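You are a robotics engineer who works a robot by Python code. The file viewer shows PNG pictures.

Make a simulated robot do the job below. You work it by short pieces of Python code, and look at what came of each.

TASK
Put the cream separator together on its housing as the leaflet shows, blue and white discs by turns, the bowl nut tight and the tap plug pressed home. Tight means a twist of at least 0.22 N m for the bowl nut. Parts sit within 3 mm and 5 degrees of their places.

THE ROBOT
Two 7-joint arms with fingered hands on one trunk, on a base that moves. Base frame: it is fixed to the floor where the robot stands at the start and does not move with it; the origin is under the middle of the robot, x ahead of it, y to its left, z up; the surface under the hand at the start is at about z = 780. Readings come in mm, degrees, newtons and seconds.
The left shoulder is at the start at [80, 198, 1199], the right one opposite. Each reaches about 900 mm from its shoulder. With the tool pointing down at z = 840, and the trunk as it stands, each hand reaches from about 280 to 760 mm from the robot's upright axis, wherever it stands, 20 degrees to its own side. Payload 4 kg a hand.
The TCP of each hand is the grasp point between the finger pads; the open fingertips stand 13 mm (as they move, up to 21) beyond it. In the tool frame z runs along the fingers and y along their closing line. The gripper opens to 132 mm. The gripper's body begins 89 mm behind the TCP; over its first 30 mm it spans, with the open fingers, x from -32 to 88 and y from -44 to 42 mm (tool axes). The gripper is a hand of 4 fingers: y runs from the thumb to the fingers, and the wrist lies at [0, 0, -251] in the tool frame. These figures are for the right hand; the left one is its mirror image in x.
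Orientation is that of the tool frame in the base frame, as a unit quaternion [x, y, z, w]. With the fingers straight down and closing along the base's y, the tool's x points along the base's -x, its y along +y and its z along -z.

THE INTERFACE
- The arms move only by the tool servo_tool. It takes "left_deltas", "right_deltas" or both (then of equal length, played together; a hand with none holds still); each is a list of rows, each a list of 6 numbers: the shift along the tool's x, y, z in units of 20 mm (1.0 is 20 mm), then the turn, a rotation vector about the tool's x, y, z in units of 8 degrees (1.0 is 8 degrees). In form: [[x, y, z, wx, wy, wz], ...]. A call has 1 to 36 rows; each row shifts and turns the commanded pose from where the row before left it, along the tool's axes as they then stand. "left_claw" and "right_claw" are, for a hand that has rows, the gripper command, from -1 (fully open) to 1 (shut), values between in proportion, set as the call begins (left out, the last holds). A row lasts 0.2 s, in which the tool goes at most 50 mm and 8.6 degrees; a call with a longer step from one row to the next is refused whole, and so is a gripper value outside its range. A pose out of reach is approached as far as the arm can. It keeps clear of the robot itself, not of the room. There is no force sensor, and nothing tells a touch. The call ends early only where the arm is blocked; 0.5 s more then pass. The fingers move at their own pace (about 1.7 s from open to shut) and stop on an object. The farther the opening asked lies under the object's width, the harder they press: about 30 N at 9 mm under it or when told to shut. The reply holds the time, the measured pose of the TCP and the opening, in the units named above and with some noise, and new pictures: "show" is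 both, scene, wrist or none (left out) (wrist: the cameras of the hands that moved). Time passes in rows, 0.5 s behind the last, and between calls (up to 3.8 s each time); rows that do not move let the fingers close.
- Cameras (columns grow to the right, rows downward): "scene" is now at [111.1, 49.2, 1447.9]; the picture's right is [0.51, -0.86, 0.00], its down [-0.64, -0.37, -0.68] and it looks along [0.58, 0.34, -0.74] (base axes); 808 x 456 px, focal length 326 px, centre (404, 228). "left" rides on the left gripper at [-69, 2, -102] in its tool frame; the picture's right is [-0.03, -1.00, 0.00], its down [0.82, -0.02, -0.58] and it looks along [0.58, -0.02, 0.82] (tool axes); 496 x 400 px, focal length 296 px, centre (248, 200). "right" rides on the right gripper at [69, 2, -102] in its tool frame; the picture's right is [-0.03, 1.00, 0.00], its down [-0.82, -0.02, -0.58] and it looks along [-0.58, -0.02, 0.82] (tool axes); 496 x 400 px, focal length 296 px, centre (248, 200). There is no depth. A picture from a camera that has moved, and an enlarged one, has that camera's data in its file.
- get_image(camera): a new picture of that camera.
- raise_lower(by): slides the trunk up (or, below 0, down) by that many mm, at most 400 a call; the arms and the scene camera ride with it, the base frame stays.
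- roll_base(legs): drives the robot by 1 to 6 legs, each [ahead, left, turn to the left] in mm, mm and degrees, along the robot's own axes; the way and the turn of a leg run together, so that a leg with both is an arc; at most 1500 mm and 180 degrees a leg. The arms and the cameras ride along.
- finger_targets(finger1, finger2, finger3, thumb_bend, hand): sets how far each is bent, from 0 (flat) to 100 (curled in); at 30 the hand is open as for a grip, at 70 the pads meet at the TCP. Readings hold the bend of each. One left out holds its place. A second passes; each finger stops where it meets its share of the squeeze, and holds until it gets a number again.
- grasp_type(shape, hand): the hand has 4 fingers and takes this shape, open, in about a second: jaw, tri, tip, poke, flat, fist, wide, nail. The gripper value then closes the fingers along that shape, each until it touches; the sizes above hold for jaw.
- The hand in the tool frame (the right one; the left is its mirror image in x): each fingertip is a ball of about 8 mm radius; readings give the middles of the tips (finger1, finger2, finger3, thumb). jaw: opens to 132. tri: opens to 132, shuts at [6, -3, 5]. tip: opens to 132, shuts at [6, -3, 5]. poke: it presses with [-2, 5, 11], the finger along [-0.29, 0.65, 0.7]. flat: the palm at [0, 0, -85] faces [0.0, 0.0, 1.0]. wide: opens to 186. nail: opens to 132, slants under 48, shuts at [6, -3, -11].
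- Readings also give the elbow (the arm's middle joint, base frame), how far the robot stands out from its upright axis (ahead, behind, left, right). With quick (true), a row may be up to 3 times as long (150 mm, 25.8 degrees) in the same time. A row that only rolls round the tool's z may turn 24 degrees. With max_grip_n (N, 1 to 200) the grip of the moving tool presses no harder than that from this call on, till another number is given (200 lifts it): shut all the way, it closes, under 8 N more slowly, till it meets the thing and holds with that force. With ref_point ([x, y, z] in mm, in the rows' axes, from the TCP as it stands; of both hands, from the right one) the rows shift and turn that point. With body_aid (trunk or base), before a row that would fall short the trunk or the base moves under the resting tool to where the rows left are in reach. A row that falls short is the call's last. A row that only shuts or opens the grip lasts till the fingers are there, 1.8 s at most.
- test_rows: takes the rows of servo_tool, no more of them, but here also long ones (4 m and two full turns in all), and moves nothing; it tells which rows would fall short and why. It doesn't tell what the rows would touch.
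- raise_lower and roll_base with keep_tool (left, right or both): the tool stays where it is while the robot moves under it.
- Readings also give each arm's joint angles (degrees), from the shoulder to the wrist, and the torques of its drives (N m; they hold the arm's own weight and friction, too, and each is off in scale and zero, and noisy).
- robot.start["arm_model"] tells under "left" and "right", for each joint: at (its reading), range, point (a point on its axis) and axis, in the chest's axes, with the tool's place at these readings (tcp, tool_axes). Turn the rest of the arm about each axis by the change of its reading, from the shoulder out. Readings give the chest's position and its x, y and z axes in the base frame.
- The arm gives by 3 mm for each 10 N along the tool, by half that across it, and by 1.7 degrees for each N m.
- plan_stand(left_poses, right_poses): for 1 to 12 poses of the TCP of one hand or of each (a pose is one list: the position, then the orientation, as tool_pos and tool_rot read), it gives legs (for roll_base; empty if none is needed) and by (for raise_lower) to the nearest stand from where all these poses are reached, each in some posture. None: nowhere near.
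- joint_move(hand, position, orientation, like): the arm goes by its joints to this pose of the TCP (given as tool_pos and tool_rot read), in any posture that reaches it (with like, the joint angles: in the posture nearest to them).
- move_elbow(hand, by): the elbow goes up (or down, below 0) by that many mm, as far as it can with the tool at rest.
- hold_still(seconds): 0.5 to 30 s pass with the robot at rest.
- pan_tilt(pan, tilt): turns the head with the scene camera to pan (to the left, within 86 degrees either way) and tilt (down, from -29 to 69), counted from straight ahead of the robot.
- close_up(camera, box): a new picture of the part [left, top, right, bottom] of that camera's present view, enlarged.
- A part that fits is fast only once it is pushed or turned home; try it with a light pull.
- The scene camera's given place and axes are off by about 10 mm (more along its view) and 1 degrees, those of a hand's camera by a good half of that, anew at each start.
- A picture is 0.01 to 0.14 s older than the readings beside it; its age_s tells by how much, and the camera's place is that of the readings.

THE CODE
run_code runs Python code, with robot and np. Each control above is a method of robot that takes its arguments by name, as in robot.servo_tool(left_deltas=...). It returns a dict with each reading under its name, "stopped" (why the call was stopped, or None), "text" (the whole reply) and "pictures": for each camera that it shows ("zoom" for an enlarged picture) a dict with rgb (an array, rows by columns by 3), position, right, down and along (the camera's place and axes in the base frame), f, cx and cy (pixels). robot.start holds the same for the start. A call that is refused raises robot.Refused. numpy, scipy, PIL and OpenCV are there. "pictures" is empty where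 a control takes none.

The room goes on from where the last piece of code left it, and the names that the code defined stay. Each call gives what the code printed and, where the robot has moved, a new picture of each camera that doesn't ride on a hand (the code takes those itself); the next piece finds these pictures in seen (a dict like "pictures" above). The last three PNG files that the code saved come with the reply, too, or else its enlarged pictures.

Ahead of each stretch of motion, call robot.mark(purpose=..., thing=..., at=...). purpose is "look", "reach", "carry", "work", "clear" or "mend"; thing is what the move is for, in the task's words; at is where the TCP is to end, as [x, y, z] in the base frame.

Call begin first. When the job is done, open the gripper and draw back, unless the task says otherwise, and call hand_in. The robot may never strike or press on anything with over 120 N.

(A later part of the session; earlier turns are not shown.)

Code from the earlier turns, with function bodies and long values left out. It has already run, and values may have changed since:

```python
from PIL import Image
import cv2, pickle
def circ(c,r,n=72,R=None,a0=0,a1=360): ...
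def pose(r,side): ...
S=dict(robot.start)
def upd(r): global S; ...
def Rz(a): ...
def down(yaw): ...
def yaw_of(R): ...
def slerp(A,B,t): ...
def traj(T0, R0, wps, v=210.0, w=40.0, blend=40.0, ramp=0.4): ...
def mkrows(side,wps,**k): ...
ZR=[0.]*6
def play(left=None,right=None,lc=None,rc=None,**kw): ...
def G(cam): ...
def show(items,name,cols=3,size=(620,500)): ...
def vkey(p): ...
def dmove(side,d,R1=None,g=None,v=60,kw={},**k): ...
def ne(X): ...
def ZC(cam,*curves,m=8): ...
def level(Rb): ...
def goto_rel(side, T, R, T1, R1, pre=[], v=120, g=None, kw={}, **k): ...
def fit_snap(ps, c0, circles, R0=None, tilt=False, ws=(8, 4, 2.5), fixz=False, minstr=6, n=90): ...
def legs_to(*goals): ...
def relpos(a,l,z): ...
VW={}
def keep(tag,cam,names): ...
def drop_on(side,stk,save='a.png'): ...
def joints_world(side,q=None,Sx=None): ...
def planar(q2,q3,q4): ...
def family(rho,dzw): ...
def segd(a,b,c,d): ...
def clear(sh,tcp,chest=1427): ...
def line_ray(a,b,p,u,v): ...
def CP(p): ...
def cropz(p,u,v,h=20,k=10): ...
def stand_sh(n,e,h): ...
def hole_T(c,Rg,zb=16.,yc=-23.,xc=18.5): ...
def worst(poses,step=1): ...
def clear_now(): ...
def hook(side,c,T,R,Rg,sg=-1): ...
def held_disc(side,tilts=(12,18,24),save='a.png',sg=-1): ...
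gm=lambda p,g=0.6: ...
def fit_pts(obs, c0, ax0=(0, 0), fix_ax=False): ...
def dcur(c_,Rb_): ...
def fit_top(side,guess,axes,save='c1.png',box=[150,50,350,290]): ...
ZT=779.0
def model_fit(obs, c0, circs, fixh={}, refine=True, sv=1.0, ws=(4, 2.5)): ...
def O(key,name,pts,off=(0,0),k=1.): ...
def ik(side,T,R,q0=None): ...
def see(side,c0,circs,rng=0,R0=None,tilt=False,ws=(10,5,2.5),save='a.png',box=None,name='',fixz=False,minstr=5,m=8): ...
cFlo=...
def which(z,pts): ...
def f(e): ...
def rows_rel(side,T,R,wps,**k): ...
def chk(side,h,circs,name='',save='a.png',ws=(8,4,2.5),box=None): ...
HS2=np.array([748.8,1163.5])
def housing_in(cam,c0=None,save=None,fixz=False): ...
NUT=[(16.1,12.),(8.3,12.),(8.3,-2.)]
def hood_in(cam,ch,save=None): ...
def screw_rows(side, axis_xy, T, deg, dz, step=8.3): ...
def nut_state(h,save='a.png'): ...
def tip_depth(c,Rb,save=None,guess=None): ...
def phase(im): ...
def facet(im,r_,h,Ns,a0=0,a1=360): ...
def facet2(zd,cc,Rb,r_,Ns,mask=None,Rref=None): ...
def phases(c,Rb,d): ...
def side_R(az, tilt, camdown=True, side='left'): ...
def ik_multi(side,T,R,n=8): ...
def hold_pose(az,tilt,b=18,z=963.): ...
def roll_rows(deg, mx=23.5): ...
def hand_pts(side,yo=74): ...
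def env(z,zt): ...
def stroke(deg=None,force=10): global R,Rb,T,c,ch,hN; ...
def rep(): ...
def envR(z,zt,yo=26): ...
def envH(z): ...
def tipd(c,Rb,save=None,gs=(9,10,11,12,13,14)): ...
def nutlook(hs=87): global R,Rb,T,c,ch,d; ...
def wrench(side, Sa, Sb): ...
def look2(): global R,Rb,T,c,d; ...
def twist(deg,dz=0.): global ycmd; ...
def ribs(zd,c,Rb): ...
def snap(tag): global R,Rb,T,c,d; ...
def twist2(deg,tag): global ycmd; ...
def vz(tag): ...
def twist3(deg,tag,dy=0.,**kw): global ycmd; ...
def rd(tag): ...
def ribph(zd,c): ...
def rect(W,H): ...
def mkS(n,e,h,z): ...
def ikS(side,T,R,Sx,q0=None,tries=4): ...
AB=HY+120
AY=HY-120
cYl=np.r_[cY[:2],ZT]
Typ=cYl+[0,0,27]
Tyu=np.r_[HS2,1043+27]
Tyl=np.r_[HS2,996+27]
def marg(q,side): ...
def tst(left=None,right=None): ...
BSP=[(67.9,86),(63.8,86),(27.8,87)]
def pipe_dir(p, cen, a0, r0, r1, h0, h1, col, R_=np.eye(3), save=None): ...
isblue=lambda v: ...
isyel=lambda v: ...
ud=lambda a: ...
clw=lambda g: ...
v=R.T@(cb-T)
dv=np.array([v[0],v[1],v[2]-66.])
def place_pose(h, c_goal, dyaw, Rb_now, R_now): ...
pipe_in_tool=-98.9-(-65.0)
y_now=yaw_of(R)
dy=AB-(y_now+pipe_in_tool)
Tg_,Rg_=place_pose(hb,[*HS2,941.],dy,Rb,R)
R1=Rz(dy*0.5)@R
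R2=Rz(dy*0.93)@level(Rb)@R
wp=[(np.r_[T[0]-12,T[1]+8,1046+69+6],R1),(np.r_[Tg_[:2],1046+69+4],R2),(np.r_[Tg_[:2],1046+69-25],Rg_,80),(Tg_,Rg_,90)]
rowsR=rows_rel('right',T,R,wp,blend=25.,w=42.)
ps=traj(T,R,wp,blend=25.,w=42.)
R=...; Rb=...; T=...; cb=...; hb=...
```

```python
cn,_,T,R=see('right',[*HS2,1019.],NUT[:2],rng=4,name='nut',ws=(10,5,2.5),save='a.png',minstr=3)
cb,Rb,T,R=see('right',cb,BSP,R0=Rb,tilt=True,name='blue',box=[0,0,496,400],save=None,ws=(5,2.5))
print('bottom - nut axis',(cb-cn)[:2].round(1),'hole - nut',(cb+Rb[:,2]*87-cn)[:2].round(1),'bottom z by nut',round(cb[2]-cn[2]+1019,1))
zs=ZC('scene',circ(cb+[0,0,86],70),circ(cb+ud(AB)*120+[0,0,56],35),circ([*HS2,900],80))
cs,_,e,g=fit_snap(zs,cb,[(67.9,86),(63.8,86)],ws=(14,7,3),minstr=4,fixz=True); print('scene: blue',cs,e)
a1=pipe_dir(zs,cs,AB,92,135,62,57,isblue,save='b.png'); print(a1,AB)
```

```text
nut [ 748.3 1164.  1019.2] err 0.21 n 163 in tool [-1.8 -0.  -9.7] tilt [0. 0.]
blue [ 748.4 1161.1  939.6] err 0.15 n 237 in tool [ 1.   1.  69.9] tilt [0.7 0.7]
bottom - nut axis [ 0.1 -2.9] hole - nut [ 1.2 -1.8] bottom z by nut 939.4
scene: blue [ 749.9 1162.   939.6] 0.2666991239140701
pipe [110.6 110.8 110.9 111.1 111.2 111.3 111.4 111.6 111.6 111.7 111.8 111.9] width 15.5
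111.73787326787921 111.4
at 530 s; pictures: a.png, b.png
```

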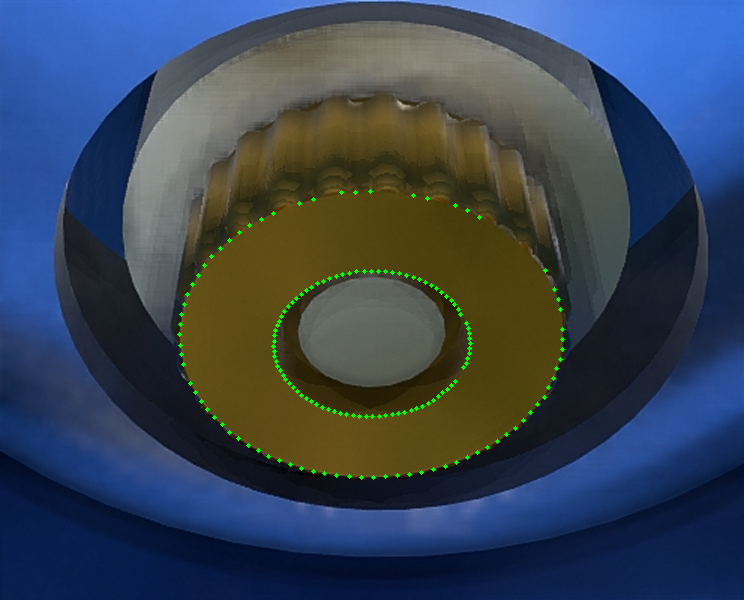

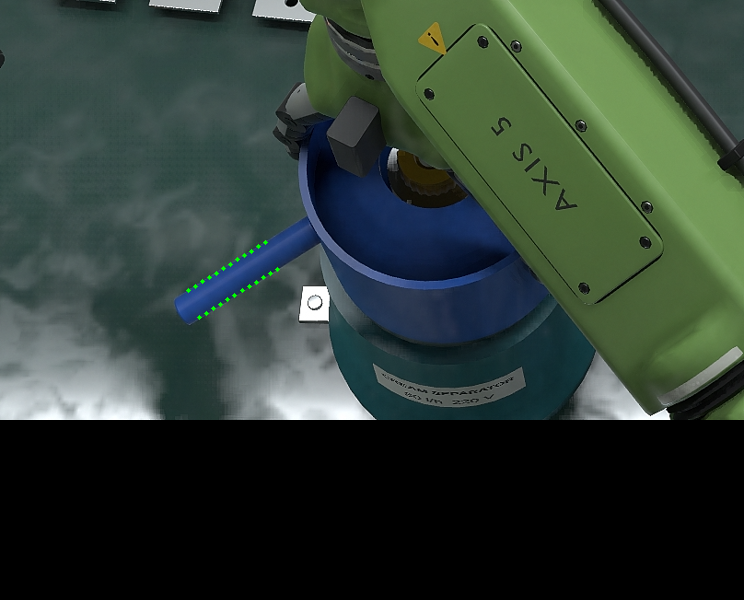

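```python
hb=(R.T@(cb-T),R.T@Rb); zoff=cn[2]-1019.
T1,R1=place_pose(hb,[cn[0],cn[1]+0.2,937+zoff],-0.2,Rb,R); T2=T1+[0,0,-18.0]
r=goto_rel('right',T,R,T2,R1,pre=[(T1,R1,15)],v=25,blend=2.); rep()
cn,_,T,R=see('right',[*HS2,1019.],NUT[:2],rng=4,name='nut',ws=(10,5,2.5),save=None,minstr=3)
hb,cb,Rb,T,R,ok=chk('right',hb,BSP,'blue',box=[0,0,496,400],ws=(14,7,4,2.5))
print('bottom - nut axis',(cb-cn)[:2].round(1),'hole - nut',(cb+Rb[:,2]*87-cn)[:2].round(1),'bottom z by nut',round(cb[2]-cn[2]+1019,1))
zs=ZC('scene',circ(cb+[0,0,86],70),circ(cb+ud(AB)*120+[0,0,56],35),circ([*HS2,900],80)); Image.fromarray(cv2.resize(gm(zs)['rgb'],None,fx=1.5,fy=1.5,interpolation=cv2.INTER_CUBIC)).save('b.png')
```

```text
t 531.5 R [749.8, 1165.1, 989.4] gap 126.0 q7 -70.7 tq [-1.49, 10.29, 17.14, 8.73, -0.05, 0.21, -0.06] [[18.0, 72.7, 3.9], [-17.8, 72.3, 3.1], [-17.9, -70.7, 5.1], [17.5, -71.4, 5.1]]
   L [837.0, 1451.1, 1066.9] 131.7 [[-16.9, 74.7, 5.4], [18.4, 74.0, 5.4], [18.6, -73.7, 5.0], [-17.8, -73.8, 4.7]] [0.53, 12.84, 9.31, 4.72, -0.15, -0.04, -0.38] [365.1, 1141.9, 1425.1]
nut [ 748.3 1164.7 1019.7] err 0.21 n 164 in tool [ -0.1   1.4 -30.8] tilt [0. 0.]
blue [ 748.8 1165.2  919.1] err 0.15 n 204 in tool [ 0.8  0.8 69.8] tilt [-0.1 -0.1]
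   moved in hand [-0.2 -0.1 -0.1]
bottom - nut axis [0.4 0.5] hole - nut [0.3 0.4] bottom z by nut 918.4
at 531 s; pictures: scene, a.png, b.png
```

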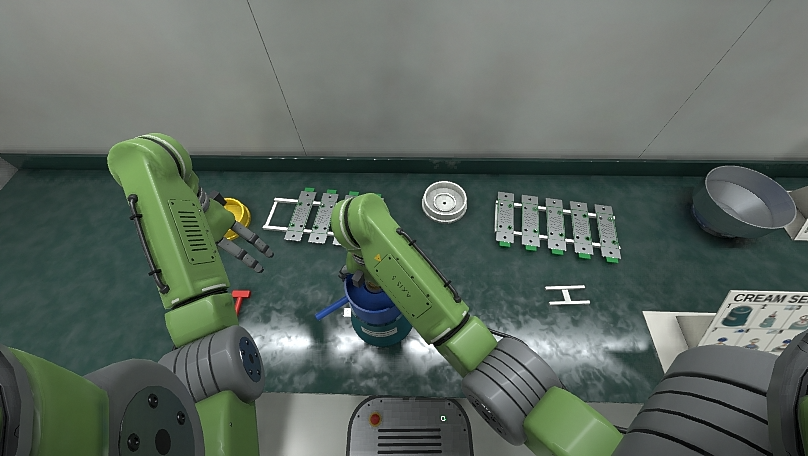

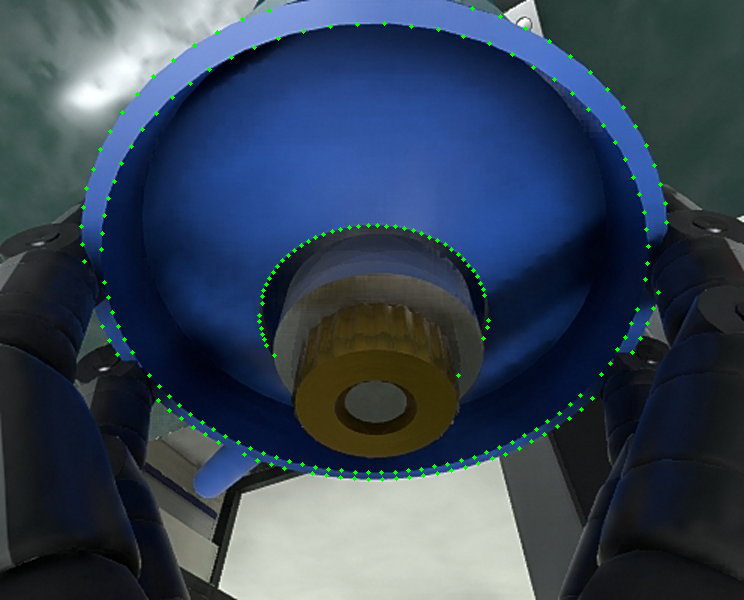

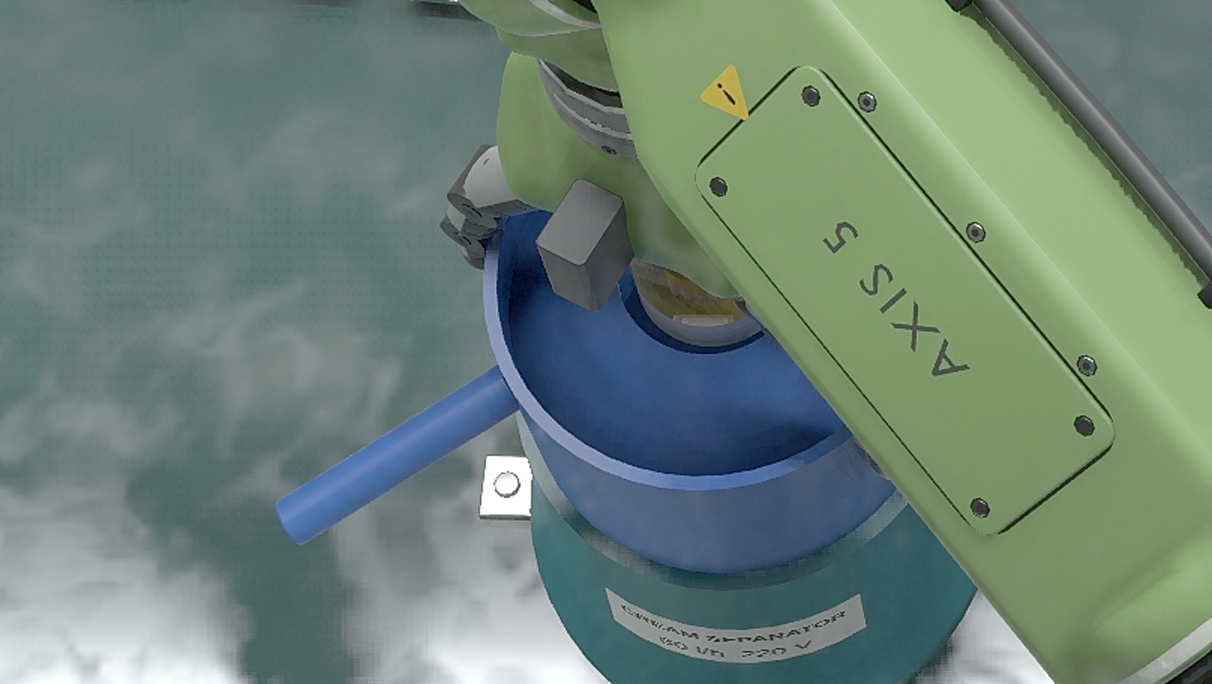

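```python
Tr,Rr=pose(S,'right'); Ppark=relpos(450,-440,1085)
rowsR=[ZR]*2+mkrows('right',[(Tr+[0,0,95],Rr,150),(Ppark,down(80))],blend=30.)
if tst(right=rowsR):
    robot.mark(purpose='clear',thing='blue spout',at=[float(x) for x in Ppark])
    r=play(right=rowsR,rc=clw(160)); rep()
    zs=ZC('scene',circ([*HS2,1006],70),circ(np.r_[HS2,920]+ud(AB)*120+[0,0,56],35),circ([*HS2,ZT],110))
    cs,Rs_,e,g=fit_snap(zs,[*HS2,919.],[(67.9,86),(63.8,86),(27.8,87,0,360)],ws=(14,7,3),minstr=4,fixz=True); print('scene: blue',cs,e)
    a1=pipe_dir(zs,cs,AB,92,135,62,57,isblue); print(a1,AB)
    show([(zs,[x[1] for x in g],[circ(cs,67.9)])],'a.png',size=(1212,684))
    keep('s6','scene',['ysp','plug','flo','cham','tank'])
```

```text
20 rows: every row is in reach
t 537.6 R [756.2, 653.7, 1084.4] gap 159.5 q7 -93.4 tq [-2.66, 13.64, 18.88, 8.26, -0.2, 0.23, -0.11] [[18.8, 87.8, -3.8], [-18.5, 88.4, -3.4], [-17.8, -88.8, -3.7], [17.7, -87.2, -3.2]]
   L [835.5, 1450.6, 1067.6] 131.7 [[-16.9, 74.7, 5.4], [18.4, 74.0, 5.4], [18.6, -73.7, 5.0], [-17.8, -73.8, 4.7]] [0.77, 11.88, 9.51, 4.99, -0.08, -0.02, -0.37] [365.1, 1141.7, 1425.0]
scene: blue [ 748.6 1164.2  919. ] 0.08903705449393562
pipe [110.1 110.3 110.4 110.6 110.7 110.9 110.9 111.  111.2 111.2 111.3 111.5] width 15.5
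111.23106189737081 111.4
at 538 s; pictures: scene, a.png
```

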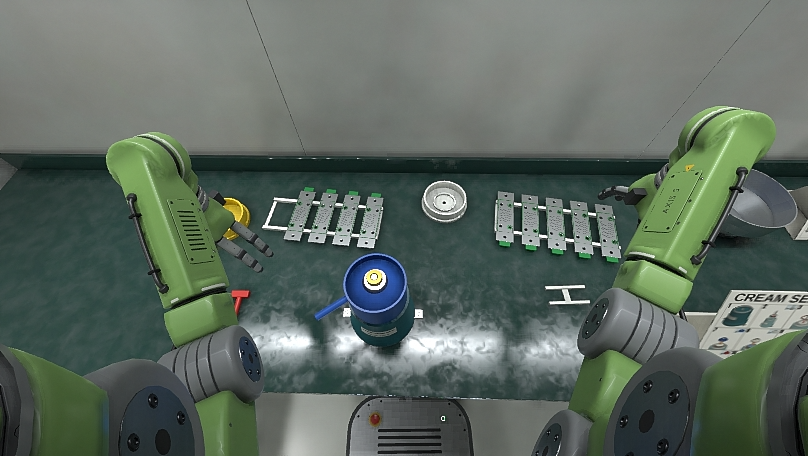

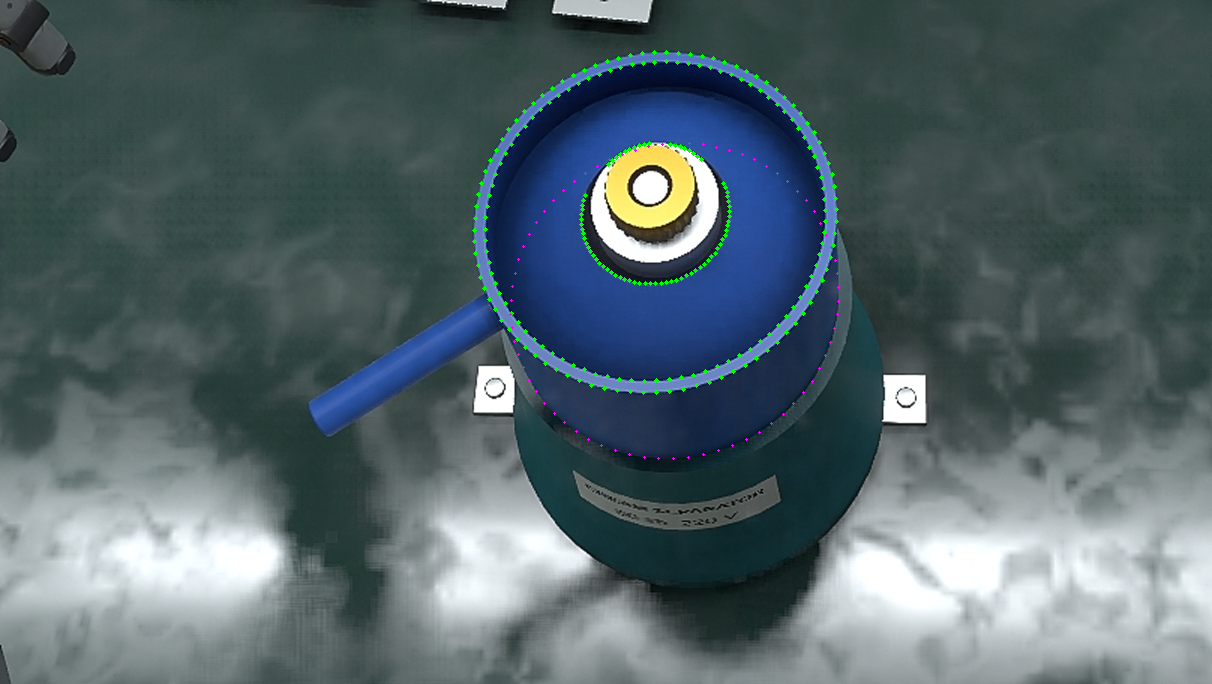

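```python
cFl=np.r_[cFlo[:2],ZT]
for st in ((290,1510,-15,1425),(290,1520,-20,1425),(285,1520,-25,1425)):
    Sx=mkS(*st); print(st)
    for y_ in (140,):
        q1,e1=ikS('left',Typ,down(y_),Sx,q0=[20,40,0,50,150,100,20],tries=2); q2,e2=ikS('left',Tyu,down(y_+67.6),Sx,q0=[-47,3,75,35,119,149,130],tries=2); q3,e3=ikS('left',Tyl,down(y_+67.6),Sx,q0=q2,tries=2)
        print('   ',y_,q1,e1,q2,e2,q3,e3)
    print('    float',ikS('left',cFl+[0,0,15],down(170),Sx,q0=[20,0,0,90,150,100,20],tries=2))
```

```text
(290, 1510, -15, 1425)
    140 [ 23.  38.  -3.  38. 154.  88.  22.] 0.0 [-51.   4.  74.  32. 126. 140. 136.] 0.0 [-51.   4.  61.  41. 129. 136. 139.] 0.0
    float (array([ 36., -15.,   1., 102., 146., 107.,  31.]), 0.0)
(290, 1520, -20, 1425)
    140 [ 29.  33.  -2.  46. 153.  92.  20.] 0.0 [-47.   1.  75.  33. 125. 141. 136.] 0.0 [-47.   2.  63.  42. 129. 136. 140.] 0.0
    float (array([ 43., -17.,   1., 104., 146., 106.,  30.]), 0.0)
(285, 1520, -25, 1425)
    140 [ 35.  31.  -1.  49. 152.  94.  18.] 0.0 [-42.  -3.  78.  36. 124. 143. 135.] 0.0 [-42.  -3.  67.  43. 128. 137. 140.] 0.0
    float (array([ 51., -17.,   1., 104., 146., 106.,  26.]), 0.0)
at 538 s; pictures: none, as the robot has not moved
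```

```python
robot.mark(purpose='reach',thing='yellow spout',at=[float(x) for x in Typ])
upd(robot.grasp_type(shape='wide',hand='left'))
r=upd(robot.roll_base(legs=legs_to((290,1515,-18)))); print(r['stopped'])
rep(); print(S['robot x, y, heading'],ne(np.r_[S['robot x, y, heading'][:2],0]),S['right_joint angles'],S['left_joint angles'])
YSP=[(67.9,40),(62.8,40),(26.3,18)]
cy,Rb,T,R=see('left',cYl,YSP,rng=6,name='yellow',ws=(8,4,2.5),save='a.png')
show([(G('left'),[],[]),(G('right'),[],[])],'b.png',cols=2,size=(744,600))
keep('s7','scene',['ysp','plug','flo','cham'])
```

```text
None
t 541.5 R [680.3, 888.0, 1084.6] gap 159.5 q7 -93.0 tq [-1.98, 13.8, 18.49, 8.41, -0.01, 0.12, -0.12] [[18.8, 87.8, -3.8], [-18.5, 88.4, -3.4], [-17.8, -88.8, -3.7], [17.7, -87.2, -3.2]]
   L [997.9, 1623.7, 1066.9] 186.0 [[-17.6, 102.5, -13.6], [18.5, 101.6, -12.3], [17.7, -101.7, -12.9], [-18.8, -101.3, -14.3]] [0.54, 12.39, 9.62, 4.99, -0.09, -0.01, -0.43] [455.9, 1472.7, 1424.5]
[450.2, 1469.3, -24.0] [ 286.2 1509.8] [33.8, -8.7, 82.0, 40.7, 117.1, 151.6, -93.0] [24.5, -24.3, 87.0, 51.7, 116.4, 152.2, -21.0]
yellow [1113.1 1639.4  779.4] err 0.13 n 269 in tool [ 66.9 -97.4 286.2] tilt [0. 0.]
at 542 s; pictures: scene, a.png, b.png
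```

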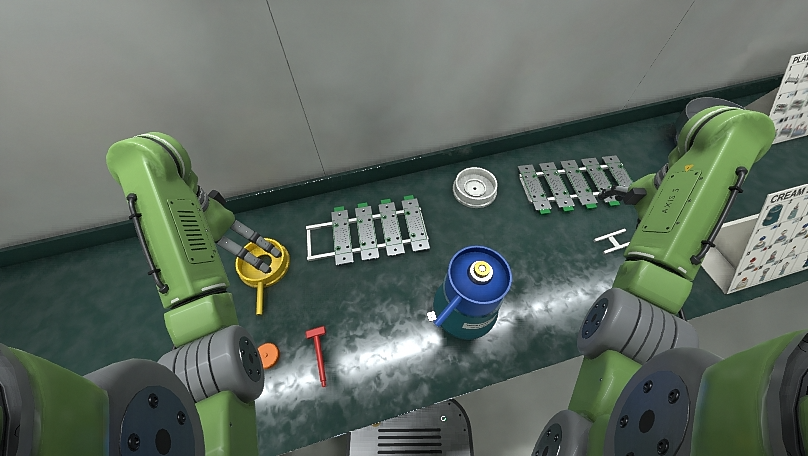

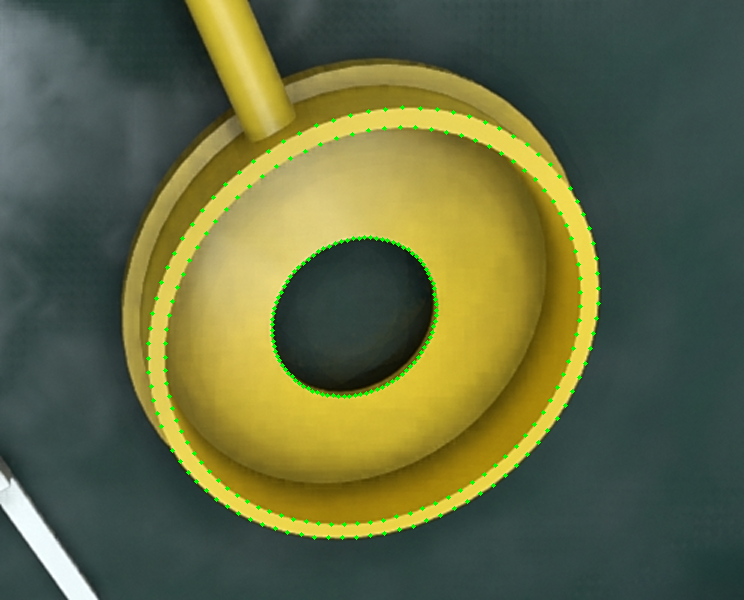

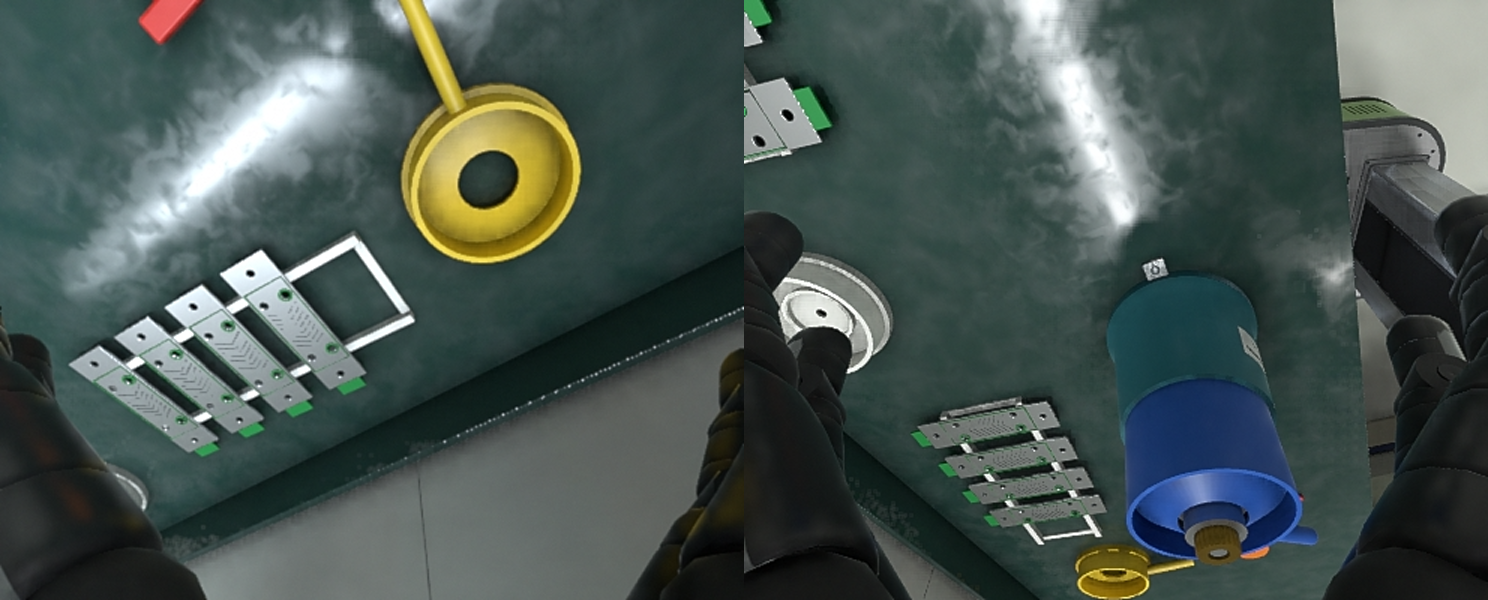

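```python
zp=ZC('left',circ(cy+ud(163.8)*105+[0,0,16],40)); ay0=pipe_dir(zp,cy,163.8,88,125,19,15.5,isyel,save='b.png')
zp=VW[('ysp','s7')]; print('scene'); 
try: pipe_dir(ZC('scene',circ(cy+ud(163.8)*120+[0,0,16],45)),cy,163.8,92,148,19,13.5,isyel)
except Exception as ex: print(ex)
Typ=np.r_[cy[:2],ZT+27]
rowsL=rows_rel('left',T,R,[(Typ+[0,0,60],down(140)),(Typ,down(140),90)])
if tst(left=rowsL):
    robot.mark(purpose='reach',thing='yellow spout',at=[float(x) for x in Typ])
    r=play(left=rowsL,lc=clw(160)); rep()
    cy,Rb,T,R=see('left',np.r_[cy[:2],ZT],YSP,rng=4,name='yellow',ws=(8,4,2.5),save='a.png',box=[0,0,496,400])
```

```text
pipe [164.4 164.4 164.4 164.4 164.4 164.4 164.4 164.4 164.4 164.4 164.4 164.4] width 15.0
scene
pipe [164.7 164.6 164.6 164.7 164.6 164.6 164.3 164.4 164.4 164.2 164.  163.9] width 18.9
11 rows: every row is in reach
t 544.7 R [680.7, 887.2, 1084.1] gap 159.5 q7 -93.1 tq [-2.24, 12.55, 18.97, 8.18, -0.02, 0.29, -0.06] [[18.8, 87.8, -3.8], [-18.5, 88.4, -3.4], [-17.8, -88.8, -3.7], [17.7, -87.2, -3.2]]
   L [1112.2, 1639.1, 809.2] 160.8 [[-17.4, 88.1, -3.8], [18.6, 88.1, -2.4], [17.5, -87.2, -4.1], [-18.0, -87.9, -3.7]] [0.86, 22.99, 8.17, 4.91, -0.04, -0.04, -0.4] [454.8, 1471.0, 1424.8]
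yellow [1112.9 1639.2  780.3] err 0.12 n 254 in tool [ 0.8 -1.9 29.4] tilt [0. 0.]
at 545 s; pictures: scene, b.png, a.png
```

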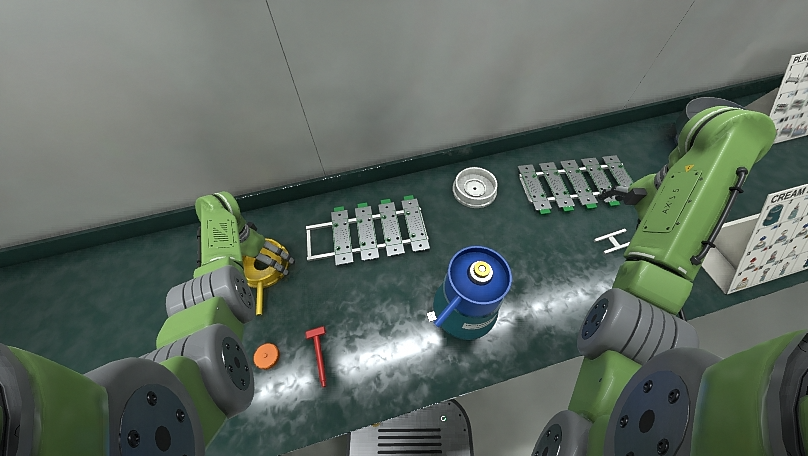

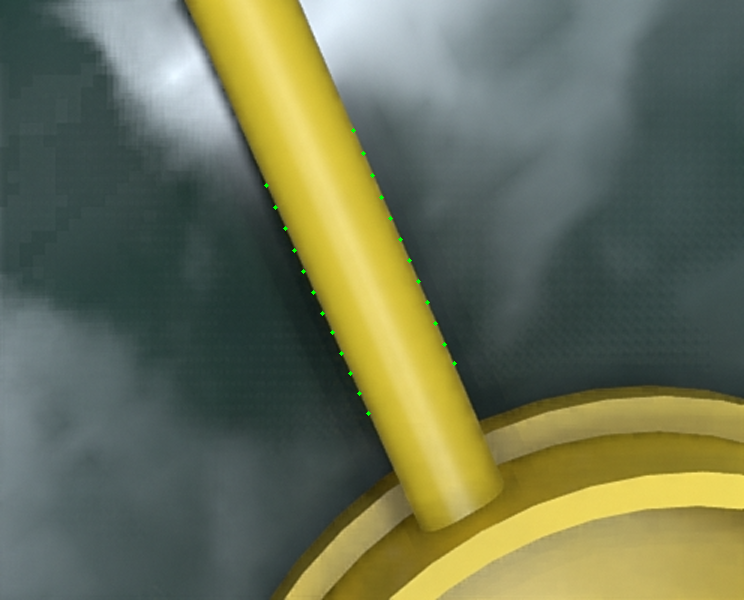

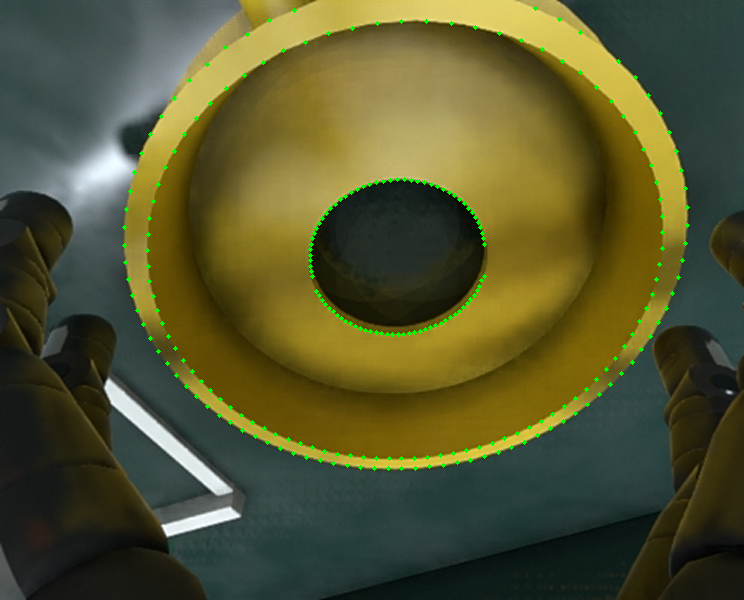

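```python
v=R.T@(cy-T); dv=np.array([v[0],v[1],v[2]-27.])
r=play(left=[[*(float(x) for x in dv*k/20),0,0,0] for k in (0.6,0.4)]+[ZR,ZR],lc=clw(119),max_grip_n=16); rep()
cy,Rb,T,R=see('left',np.r_[cy[:2],ZT],YSP,rng=4,name='yellow',ws=(8,4,2.5),save=None,box=[0,0,496,400],tilt=True); hy=(R.T@(cy-T),R.T@Rb); y_grip=yaw_of(R)
if abs(hy[0][0])<3 and abs(hy[0][1])<3 and 122<S['left_finger_gap']<131:
    robot.mark(purpose='carry',thing='yellow spout',at=[*map(float,HS2),1023.])
    r=dmove('left',[0,0,40],v=60); rep()
    hy,cy,Rb,T,R,ok=chk('left',hy,YSP,'yellow',box=[0,0,496,400],ws=(14,7,4,2.5))
```

```text
t 546.0 R [680.4, 887.2, 1084.0] gap 159.5 q7 -93.1 tq [-2.22, 14.89, 18.63, 7.49, -0.23, 0.21, -0.12] [[18.8, 87.8, -3.8], [-18.5, 88.4, -3.4], [-17.8, -88.8, -3.7], [17.7, -87.2, -3.2]]
   L [1112.9, 1640.1, 807.6] 126.4 [[-17.4, 68.8, 6.4], [18.5, 67.2, 5.9], [17.8, -72.1, 5.2], [-19.1, -72.9, 5.4]] [1.13, 22.6, 8.14, 4.56, -0.17, -0.14, -0.4] [454.4, 1470.8, 1424.8]
yellow [1114.6 1641.1  780.4] err 0.14 n 237 in tool [-0.2 -1.1 27. ] tilt [0.1 0.2]
t 547.5 R [680.7, 887.3, 1084.1] gap 159.5 q7 -93.1 tq [-1.44, 13.37, 18.68, 7.78, -0.09, 0.28, -0.13] [[18.8, 87.8, -3.8], [-18.5, 88.4, -3.4], [-17.8, -88.8, -3.7], [17.7, -87.2, -3.2]]
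   L [1115.8, 1641.2, 846.8] 125.4 [[-17.4, 68.8, 6.4], [18.5, 67.2, 5.9], [17.8, -72.1, 5.2], [-18.8, -71.9, 5.5]] [0.19, 22.87, 9.0, 5.26, -0.12, 0.06, -0.36] [454.9, 1471.1, 1424.8]
yellow [1115.5 1640.   820.6] err 0.14 n 233 in tool [-0.1 -1.1 27.1] tilt [-0.4  0.1]
   moved in hand [0.1 0.1 0.1]
at 548 s; pictures: scene, a.png
```

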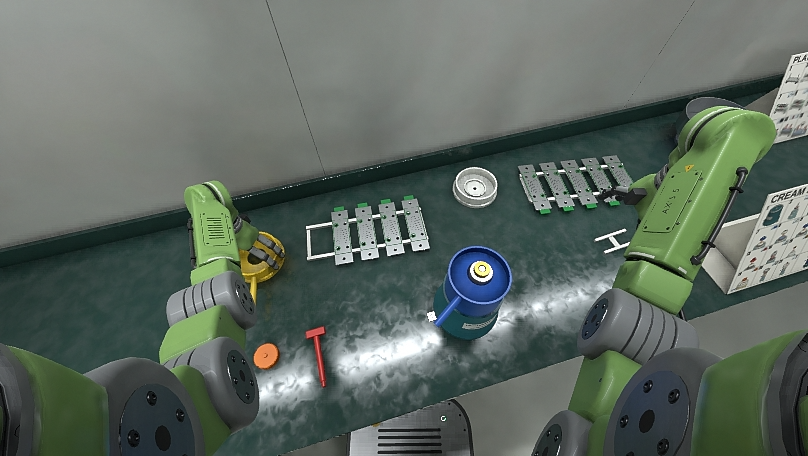

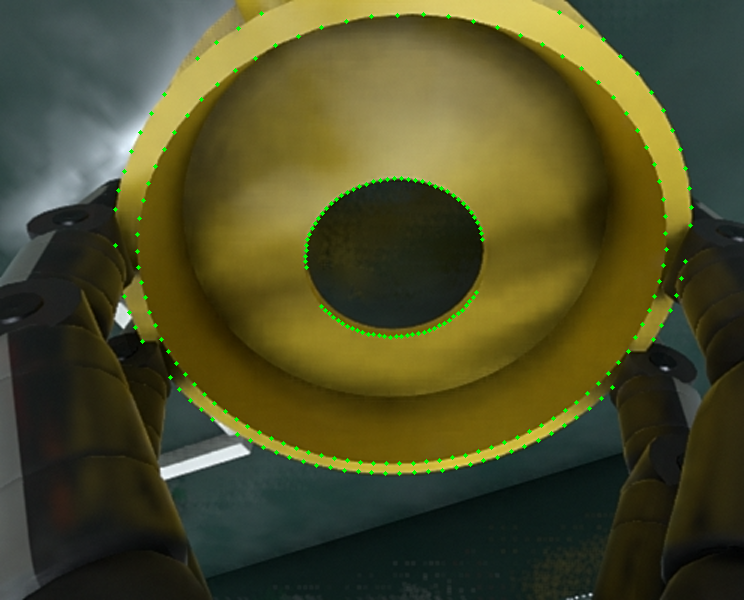

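```python
dy=(AY+360)-(yaw_of(R)-y_grip+164.4); print(yaw_of(R),y_grip,dy)
Tg_,Rg_=place_pose(hy,[748.6,1164.2,1012.],dy,Rb,R); print(Tg_,yaw_of(Rg_))
mid=T+(Tg_-T)*0.5
wp=[(np.r_[mid[:2],1046+27+4],slerp(R,Rg_,0.55)),(np.r_[Tg_[:2],1046+27+2],Rg_),(Tg_,Rg_,70)]
rowsL=rows_rel('left',T,R,wp,blend=22.)
ps=traj(T,R,wp,blend=22.); print([(round(np.linalg.norm(p_[:2]-HS2)),round(p_[2]-27)) for p_,_ in ps])
if tst(left=rowsL):
    robot.mark(purpose='carry',thing='yellow spout',at=[float(x) for x in Tg_-[0,0,16]])
    r=play(left=rowsL); rep()
    hy,cy,Rb,T,R,ok=chk('left',hy,YSP,'yellow',box=[0,0,496,400],ws=(14,7,4,2.5))
    cn,_,T,R=see('left',[*HS2,1019.],NUT[:2],rng=4,name='nut',ws=(10,5,2.5),save=None,minstr=3)
    print('bottom - nut axis',(cy-cn)[:2].round(1),'bottom z by nut',round(cy[2]-cn[2]+1019,1))
    zr=ZC('right',circ([*HS2,985],80),circ([*HS2,1060],80)); Image.fromarray(cv2.resize(gm(zr)['rgb'],None,fx=2,fy=2,interpolation=cv2.INTER_CUBIC)).save('b.png')
    zs=ZC('scene',circ(cy+[0,0,40],75),circ(cy+ud(AY)*125+[0,0,15],40),circ([*HS2,950],75))
    cs,_,e,g=fit_snap(zs,cy,[(67.9,40),(62.8,40)],ws=(14,7,3),minstr=4,fixz=True); print('scene: yellow',cs,e)
    a1=pipe_dir(zs,cs,AY,92,148,19,13.5,isyel,save='c.png'); print(a1,AY)
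```

```text
140.14181838797205 140.11566043735743 66.97384204938538
[ 749.3 1163.5 1039.1] -152.88319730136243
[(592, 827), (568, 845), (536, 870), (504, 894), (472, 919), (439, 944), (407, 968), (375, 993), (343, 1017), (310, 1041), (271, 1050), (231, 1050), (190, 1049), (150, 1049), (110, 1049), (69, 1048), (29, 1048), (2, 1040), (1, 1026), (1, 1015), (1, 1012)]
21 rows: every row is in reach
t 552.8 R [680.4, 886.4, 1083.1] gap 159.5 q7 -91.9 tq [-2.53, 13.17, 18.62, 7.56, -0.04, 0.26, -0.22] [[18.8, 87.8, -3.8], [-18.5, 88.4, -3.4], [-17.8, -88.8, -3.7], [17.7, -87.2, -3.2]]
   L [747.4, 1165.6, 1036.5] 125.5 [[-17.9, 69.3, 5.3], [18.5, 69.3, 5.2], [18.2, -70.3, 5.6], [-19.1, -71.4, 5.1]] [0.92, 19.17, 10.41, 5.69, -0.01, 0.03, -0.43] [454.2, 1469.5, 1433.0]
yellow [ 747.8 1164.7 1008.4] err 0.16 n 243 in tool [ 0.2  0.  27.5] tilt [-0.6  0. ]
   moved in hand [0.3 1.1 0.4]
nut [ 750.7 1163.3 1020.2] err 0.36 n 174 in tool [ 2.2  2.7 15.7] tilt [0. 0.]
bottom - nut axis [-3.   1.4] bottom z by nut 1007.2
scene: yellow [ 745.  1165.5 1008.4] 0.14594137334102245
pipe [-129.  -129.  -129.1 -129.1 -128.9 -128.9 -129.  -129.  -129.  -129.  -129.  -129. ] width 15.8
-129.00091812231994 -128.6
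at 553 s; pictures: scene, a.png, b.png, c.png
```

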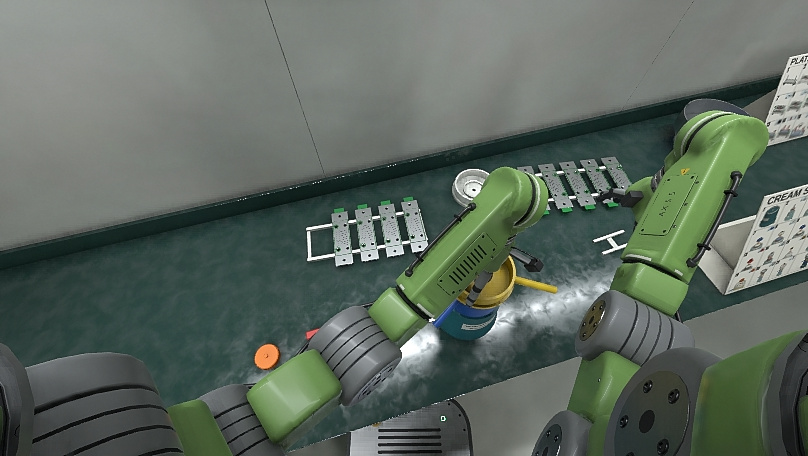

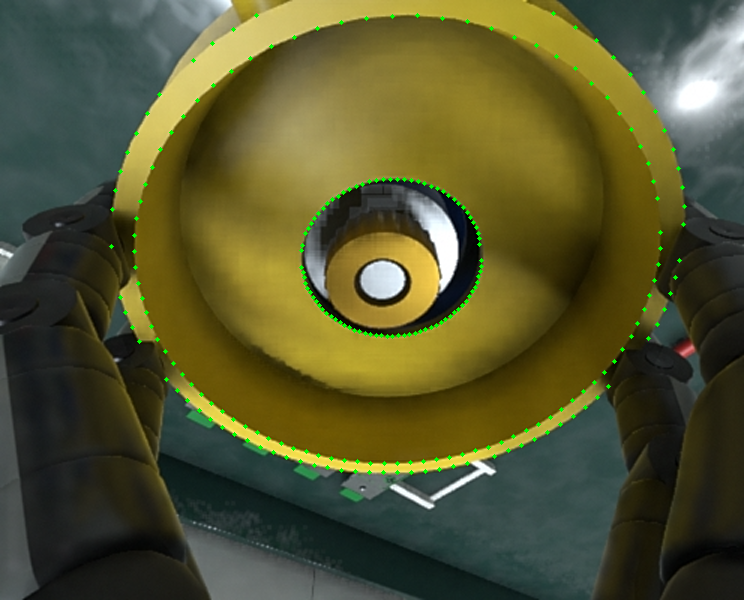

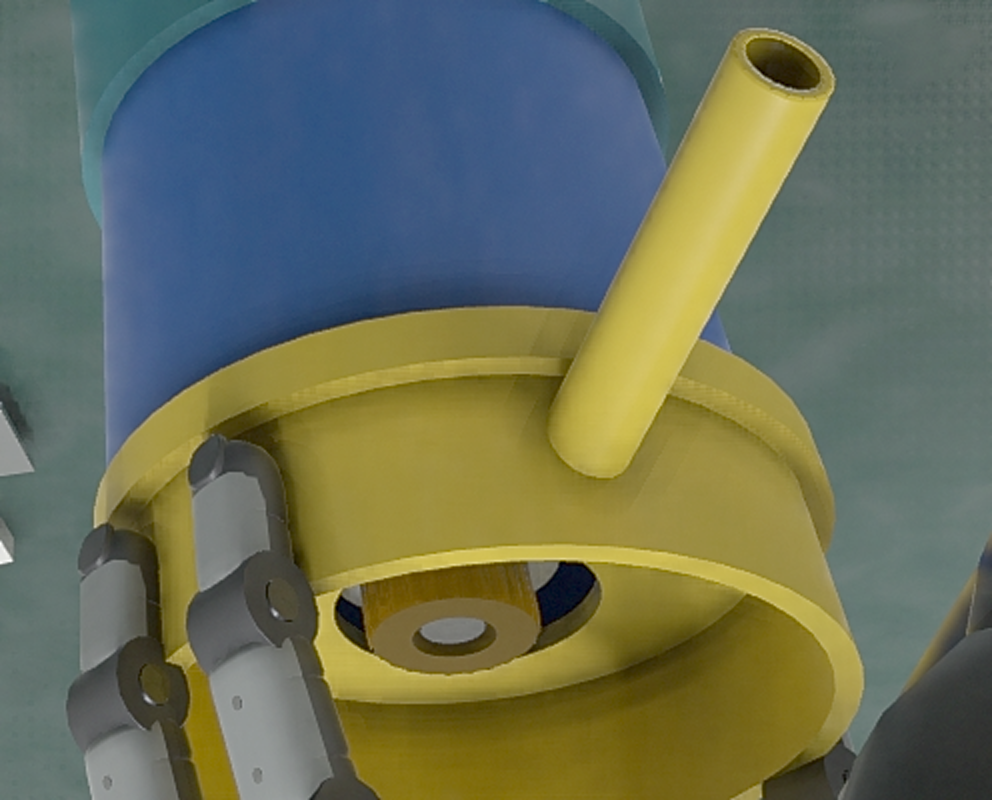

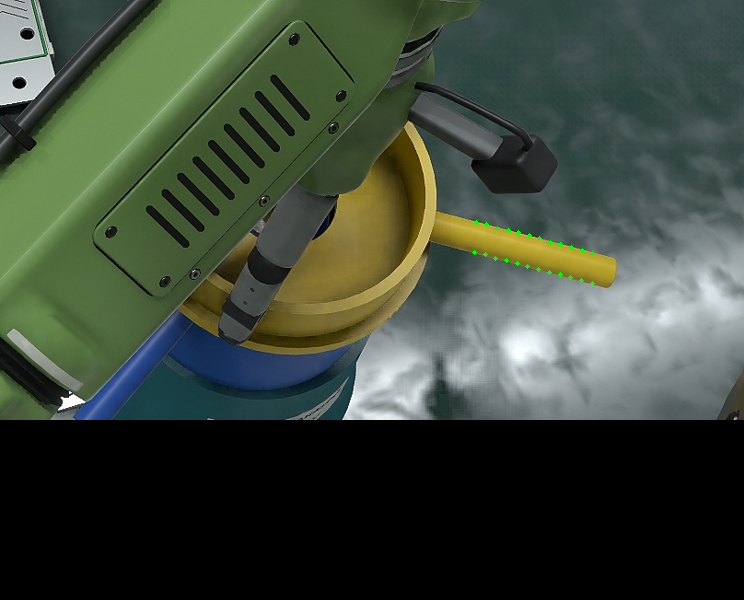

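```python
zoff=cn[2]-1019.; Sa=dict(S)
T1,R1=place_pose(hy,[cn[0]+0.2,cn[1]+0.3,1007.2+zoff],0.3,Rb,R); T2=T1+[0,0,-11.5]
r=goto_rel('left',T,R,T2,R1,pre=[(T1,R1,10)],v=16,blend=1.); rep(); print(wrench('left',Sa,S).round(1))
hy,cy,Rb,T,R,ok=chk('left',hy,YSP,'yellow',box=[0,0,496,400],ws=(14,7,4,2.5))
cn,_,T,R=see('left',cn,NUT[:2],rng=4,name='nut',ws=(10,5,2.5),save=None,minstr=3)
print('bottom - nut axis',(cy-cn)[:2].round(1),'bottom z by nut',round(cy[2]-cn[2]+1019,1))
zr=ZC('right',circ([*HS2,985],80),circ([*HS2,1060],80)); Image.fromarray(cv2.resize(gm(zr)['rgb'],None,fx=2,fy=2,interpolation=cv2.INTER_CUBIC)).save('b.png')
```

```text
t 555.2 R [679.5, 887.1, 1086.0] gap 159.5 q7 -92.3 tq [-2.27, 14.76, 17.61, 7.76, -0.09, 0.2, -0.08] [[18.8, 87.8, -3.8], [-18.5, 88.4, -3.4], [-17.8, -88.8, -3.7], [17.7, -87.2, -3.2]]
   L [750.2, 1164.7, 1028.0] 125.2 [[-17.9, 69.3, 5.3], [18.5, 69.3, 5.2], [18.2, -70.3, 5.6], [-17.7, -71.0, 4.7]] [0.59, 16.91, 7.96, 4.17, 0.17, -0.13, -0.39] [452.6, 1470.4, 1433.7]
[ 0.1  2.4  6.7  0.1  0.  -0. ]
yellow [ 752.  1163.9 1000.4] err 0.16 n 240 in tool [ 0.3  0.1 27.2] tilt [-0.1  0. ]
   moved in hand [ 0.1  0.  -0.3]
nut [ 751.6 1163.6 1020.7] err 0.30 n 158 in tool [-0.4  0.1  6.9] tilt [0. 0.]
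bottom - nut axis [0.3 0.2] bottom z by nut 998.6
at 555 s; pictures: scene, a.png, b.png
```

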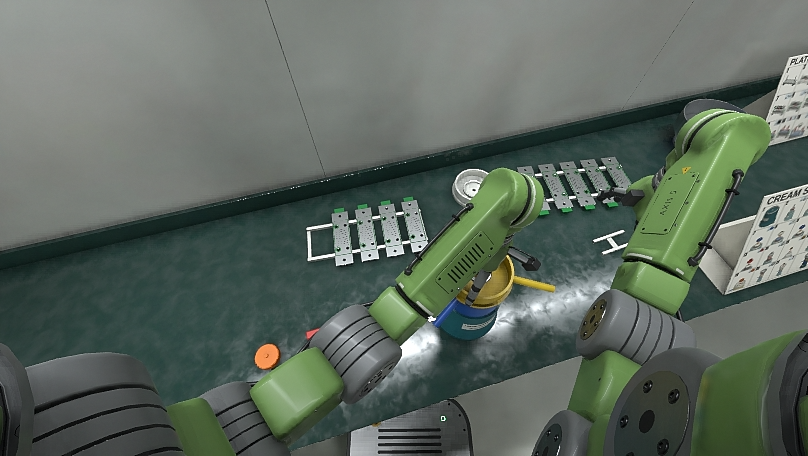

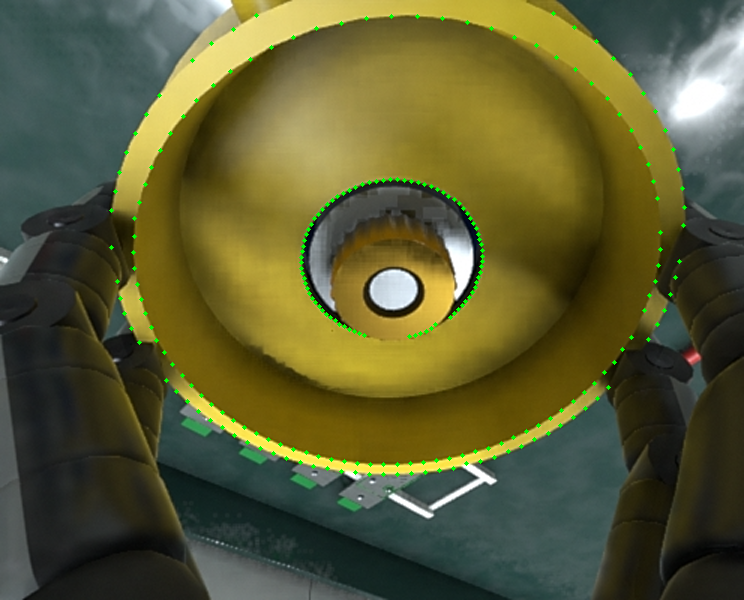

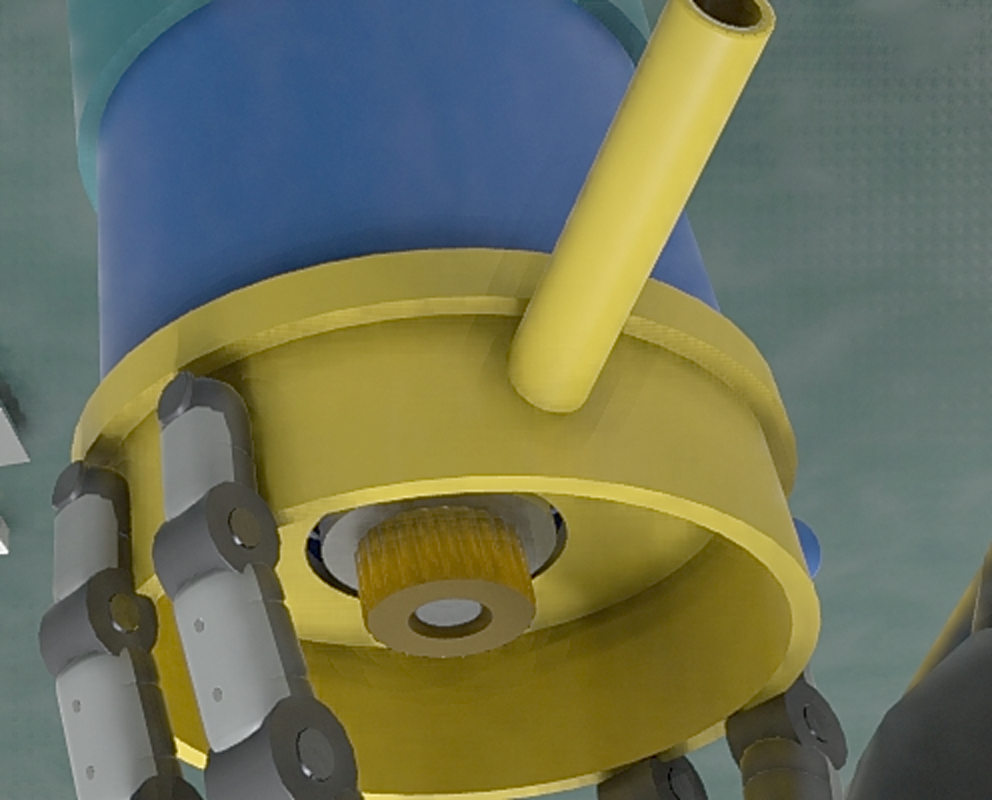

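```python
FLO=[(29.9,20)]
zf=ZC('scene',circ(cFl,45),circ(cFl+[0,0,25],45)); cf,_,e,g=fit_snap(zf,cFl,FLO,ws=(20,10,4),minstr=5,fixz=True); print('float',cf,e)
Tfl=np.r_[cf[:2],ZT+15+5]
Tl,Rl=pose(S,'left')
wp=[(Tl+[0,0,52],Rl,110),(Tl+(Tfl-Tl)*[0.42,0.42,0]+[0,0,45],slerp(Rl,down(175),0.4)),(Tfl+[0,0,70],down(175)),(Tfl+[0,0,4],down(175),90)]
ps=traj(Tl,Rl,wp,blend=20.); print([(round(np.linalg.norm(p_[:2]-HS2)),round(p_[2])) for p_,_ in ps])
rows=mkrows('left',wp,blend=20.); k=8
if tst(left=[ZR]*2+rows):
    robot.mark(purpose='clear',thing='yellow spout',at=[float(x) for x in ps[k-1][0]])
    r=play(left=[ZR]*2+mkrows('left',wp[:2],blend=20.),lc=clw(160))
    robot.mark(purpose='reach',thing='float',at=[float(x) for x in Tfl])
    r=play(left=mkrows('left',wp[2:],blend=30.),lc=clw(80)); rep()
    cf,Rb,T,R=see('left',np.r_[cf[:2],ZT],FLO,rng=5,name='float',ws=(8,4,2.5),save='a.png')
    zs=ZC('scene',circ([*HS2,1040],75),circ(np.r_[HS2,1012]+ud(AY)*125,40),circ(np.r_[HS2,975]+ud(AB)*120,35),circ([*HS2,900],75))
    cs,_,e,g=fit_snap(zs,[*HS2,998.6],[(67.9,40),(62.8,40),(26.3,18)],ws=(14,7,3),minstr=4,fixz=True); print('scene: yellow',cs,e)
    a1=pipe_dir(zs,cs,AY,92,148,19,13.5,isyel,save='c.png'); a2=pipe_dir(zs,cs-[0,0,80],AB,95,135,62,57,isblue); print(a1,AY,a2,AB)
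```

```text
float [ 845.6 1686.8  779. ] 0.1166491299471919
[(2, 1033), (2, 1050), (5, 1072), (40, 1079), (81, 1078), (122, 1076), (163, 1075), (204, 1074), (243, 1061), (277, 1038), (312, 1015), (346, 992), (380, 970), (415, 947), (449, 924), (483, 901), (517, 879), (532, 856), (532, 838), (532, 821), (532, 807), (532, 803)]
24 rows: left hand would fall short: row 16 (row 16: the arm would meet the robot's body; short by 28.0 mm and 1.0 degrees; another posture of the arm reaches the last pose; with body_aid the robot looks for a place from which the rows are in reach)
at 555 s; pictures: scene, 1643_zoom.png
```

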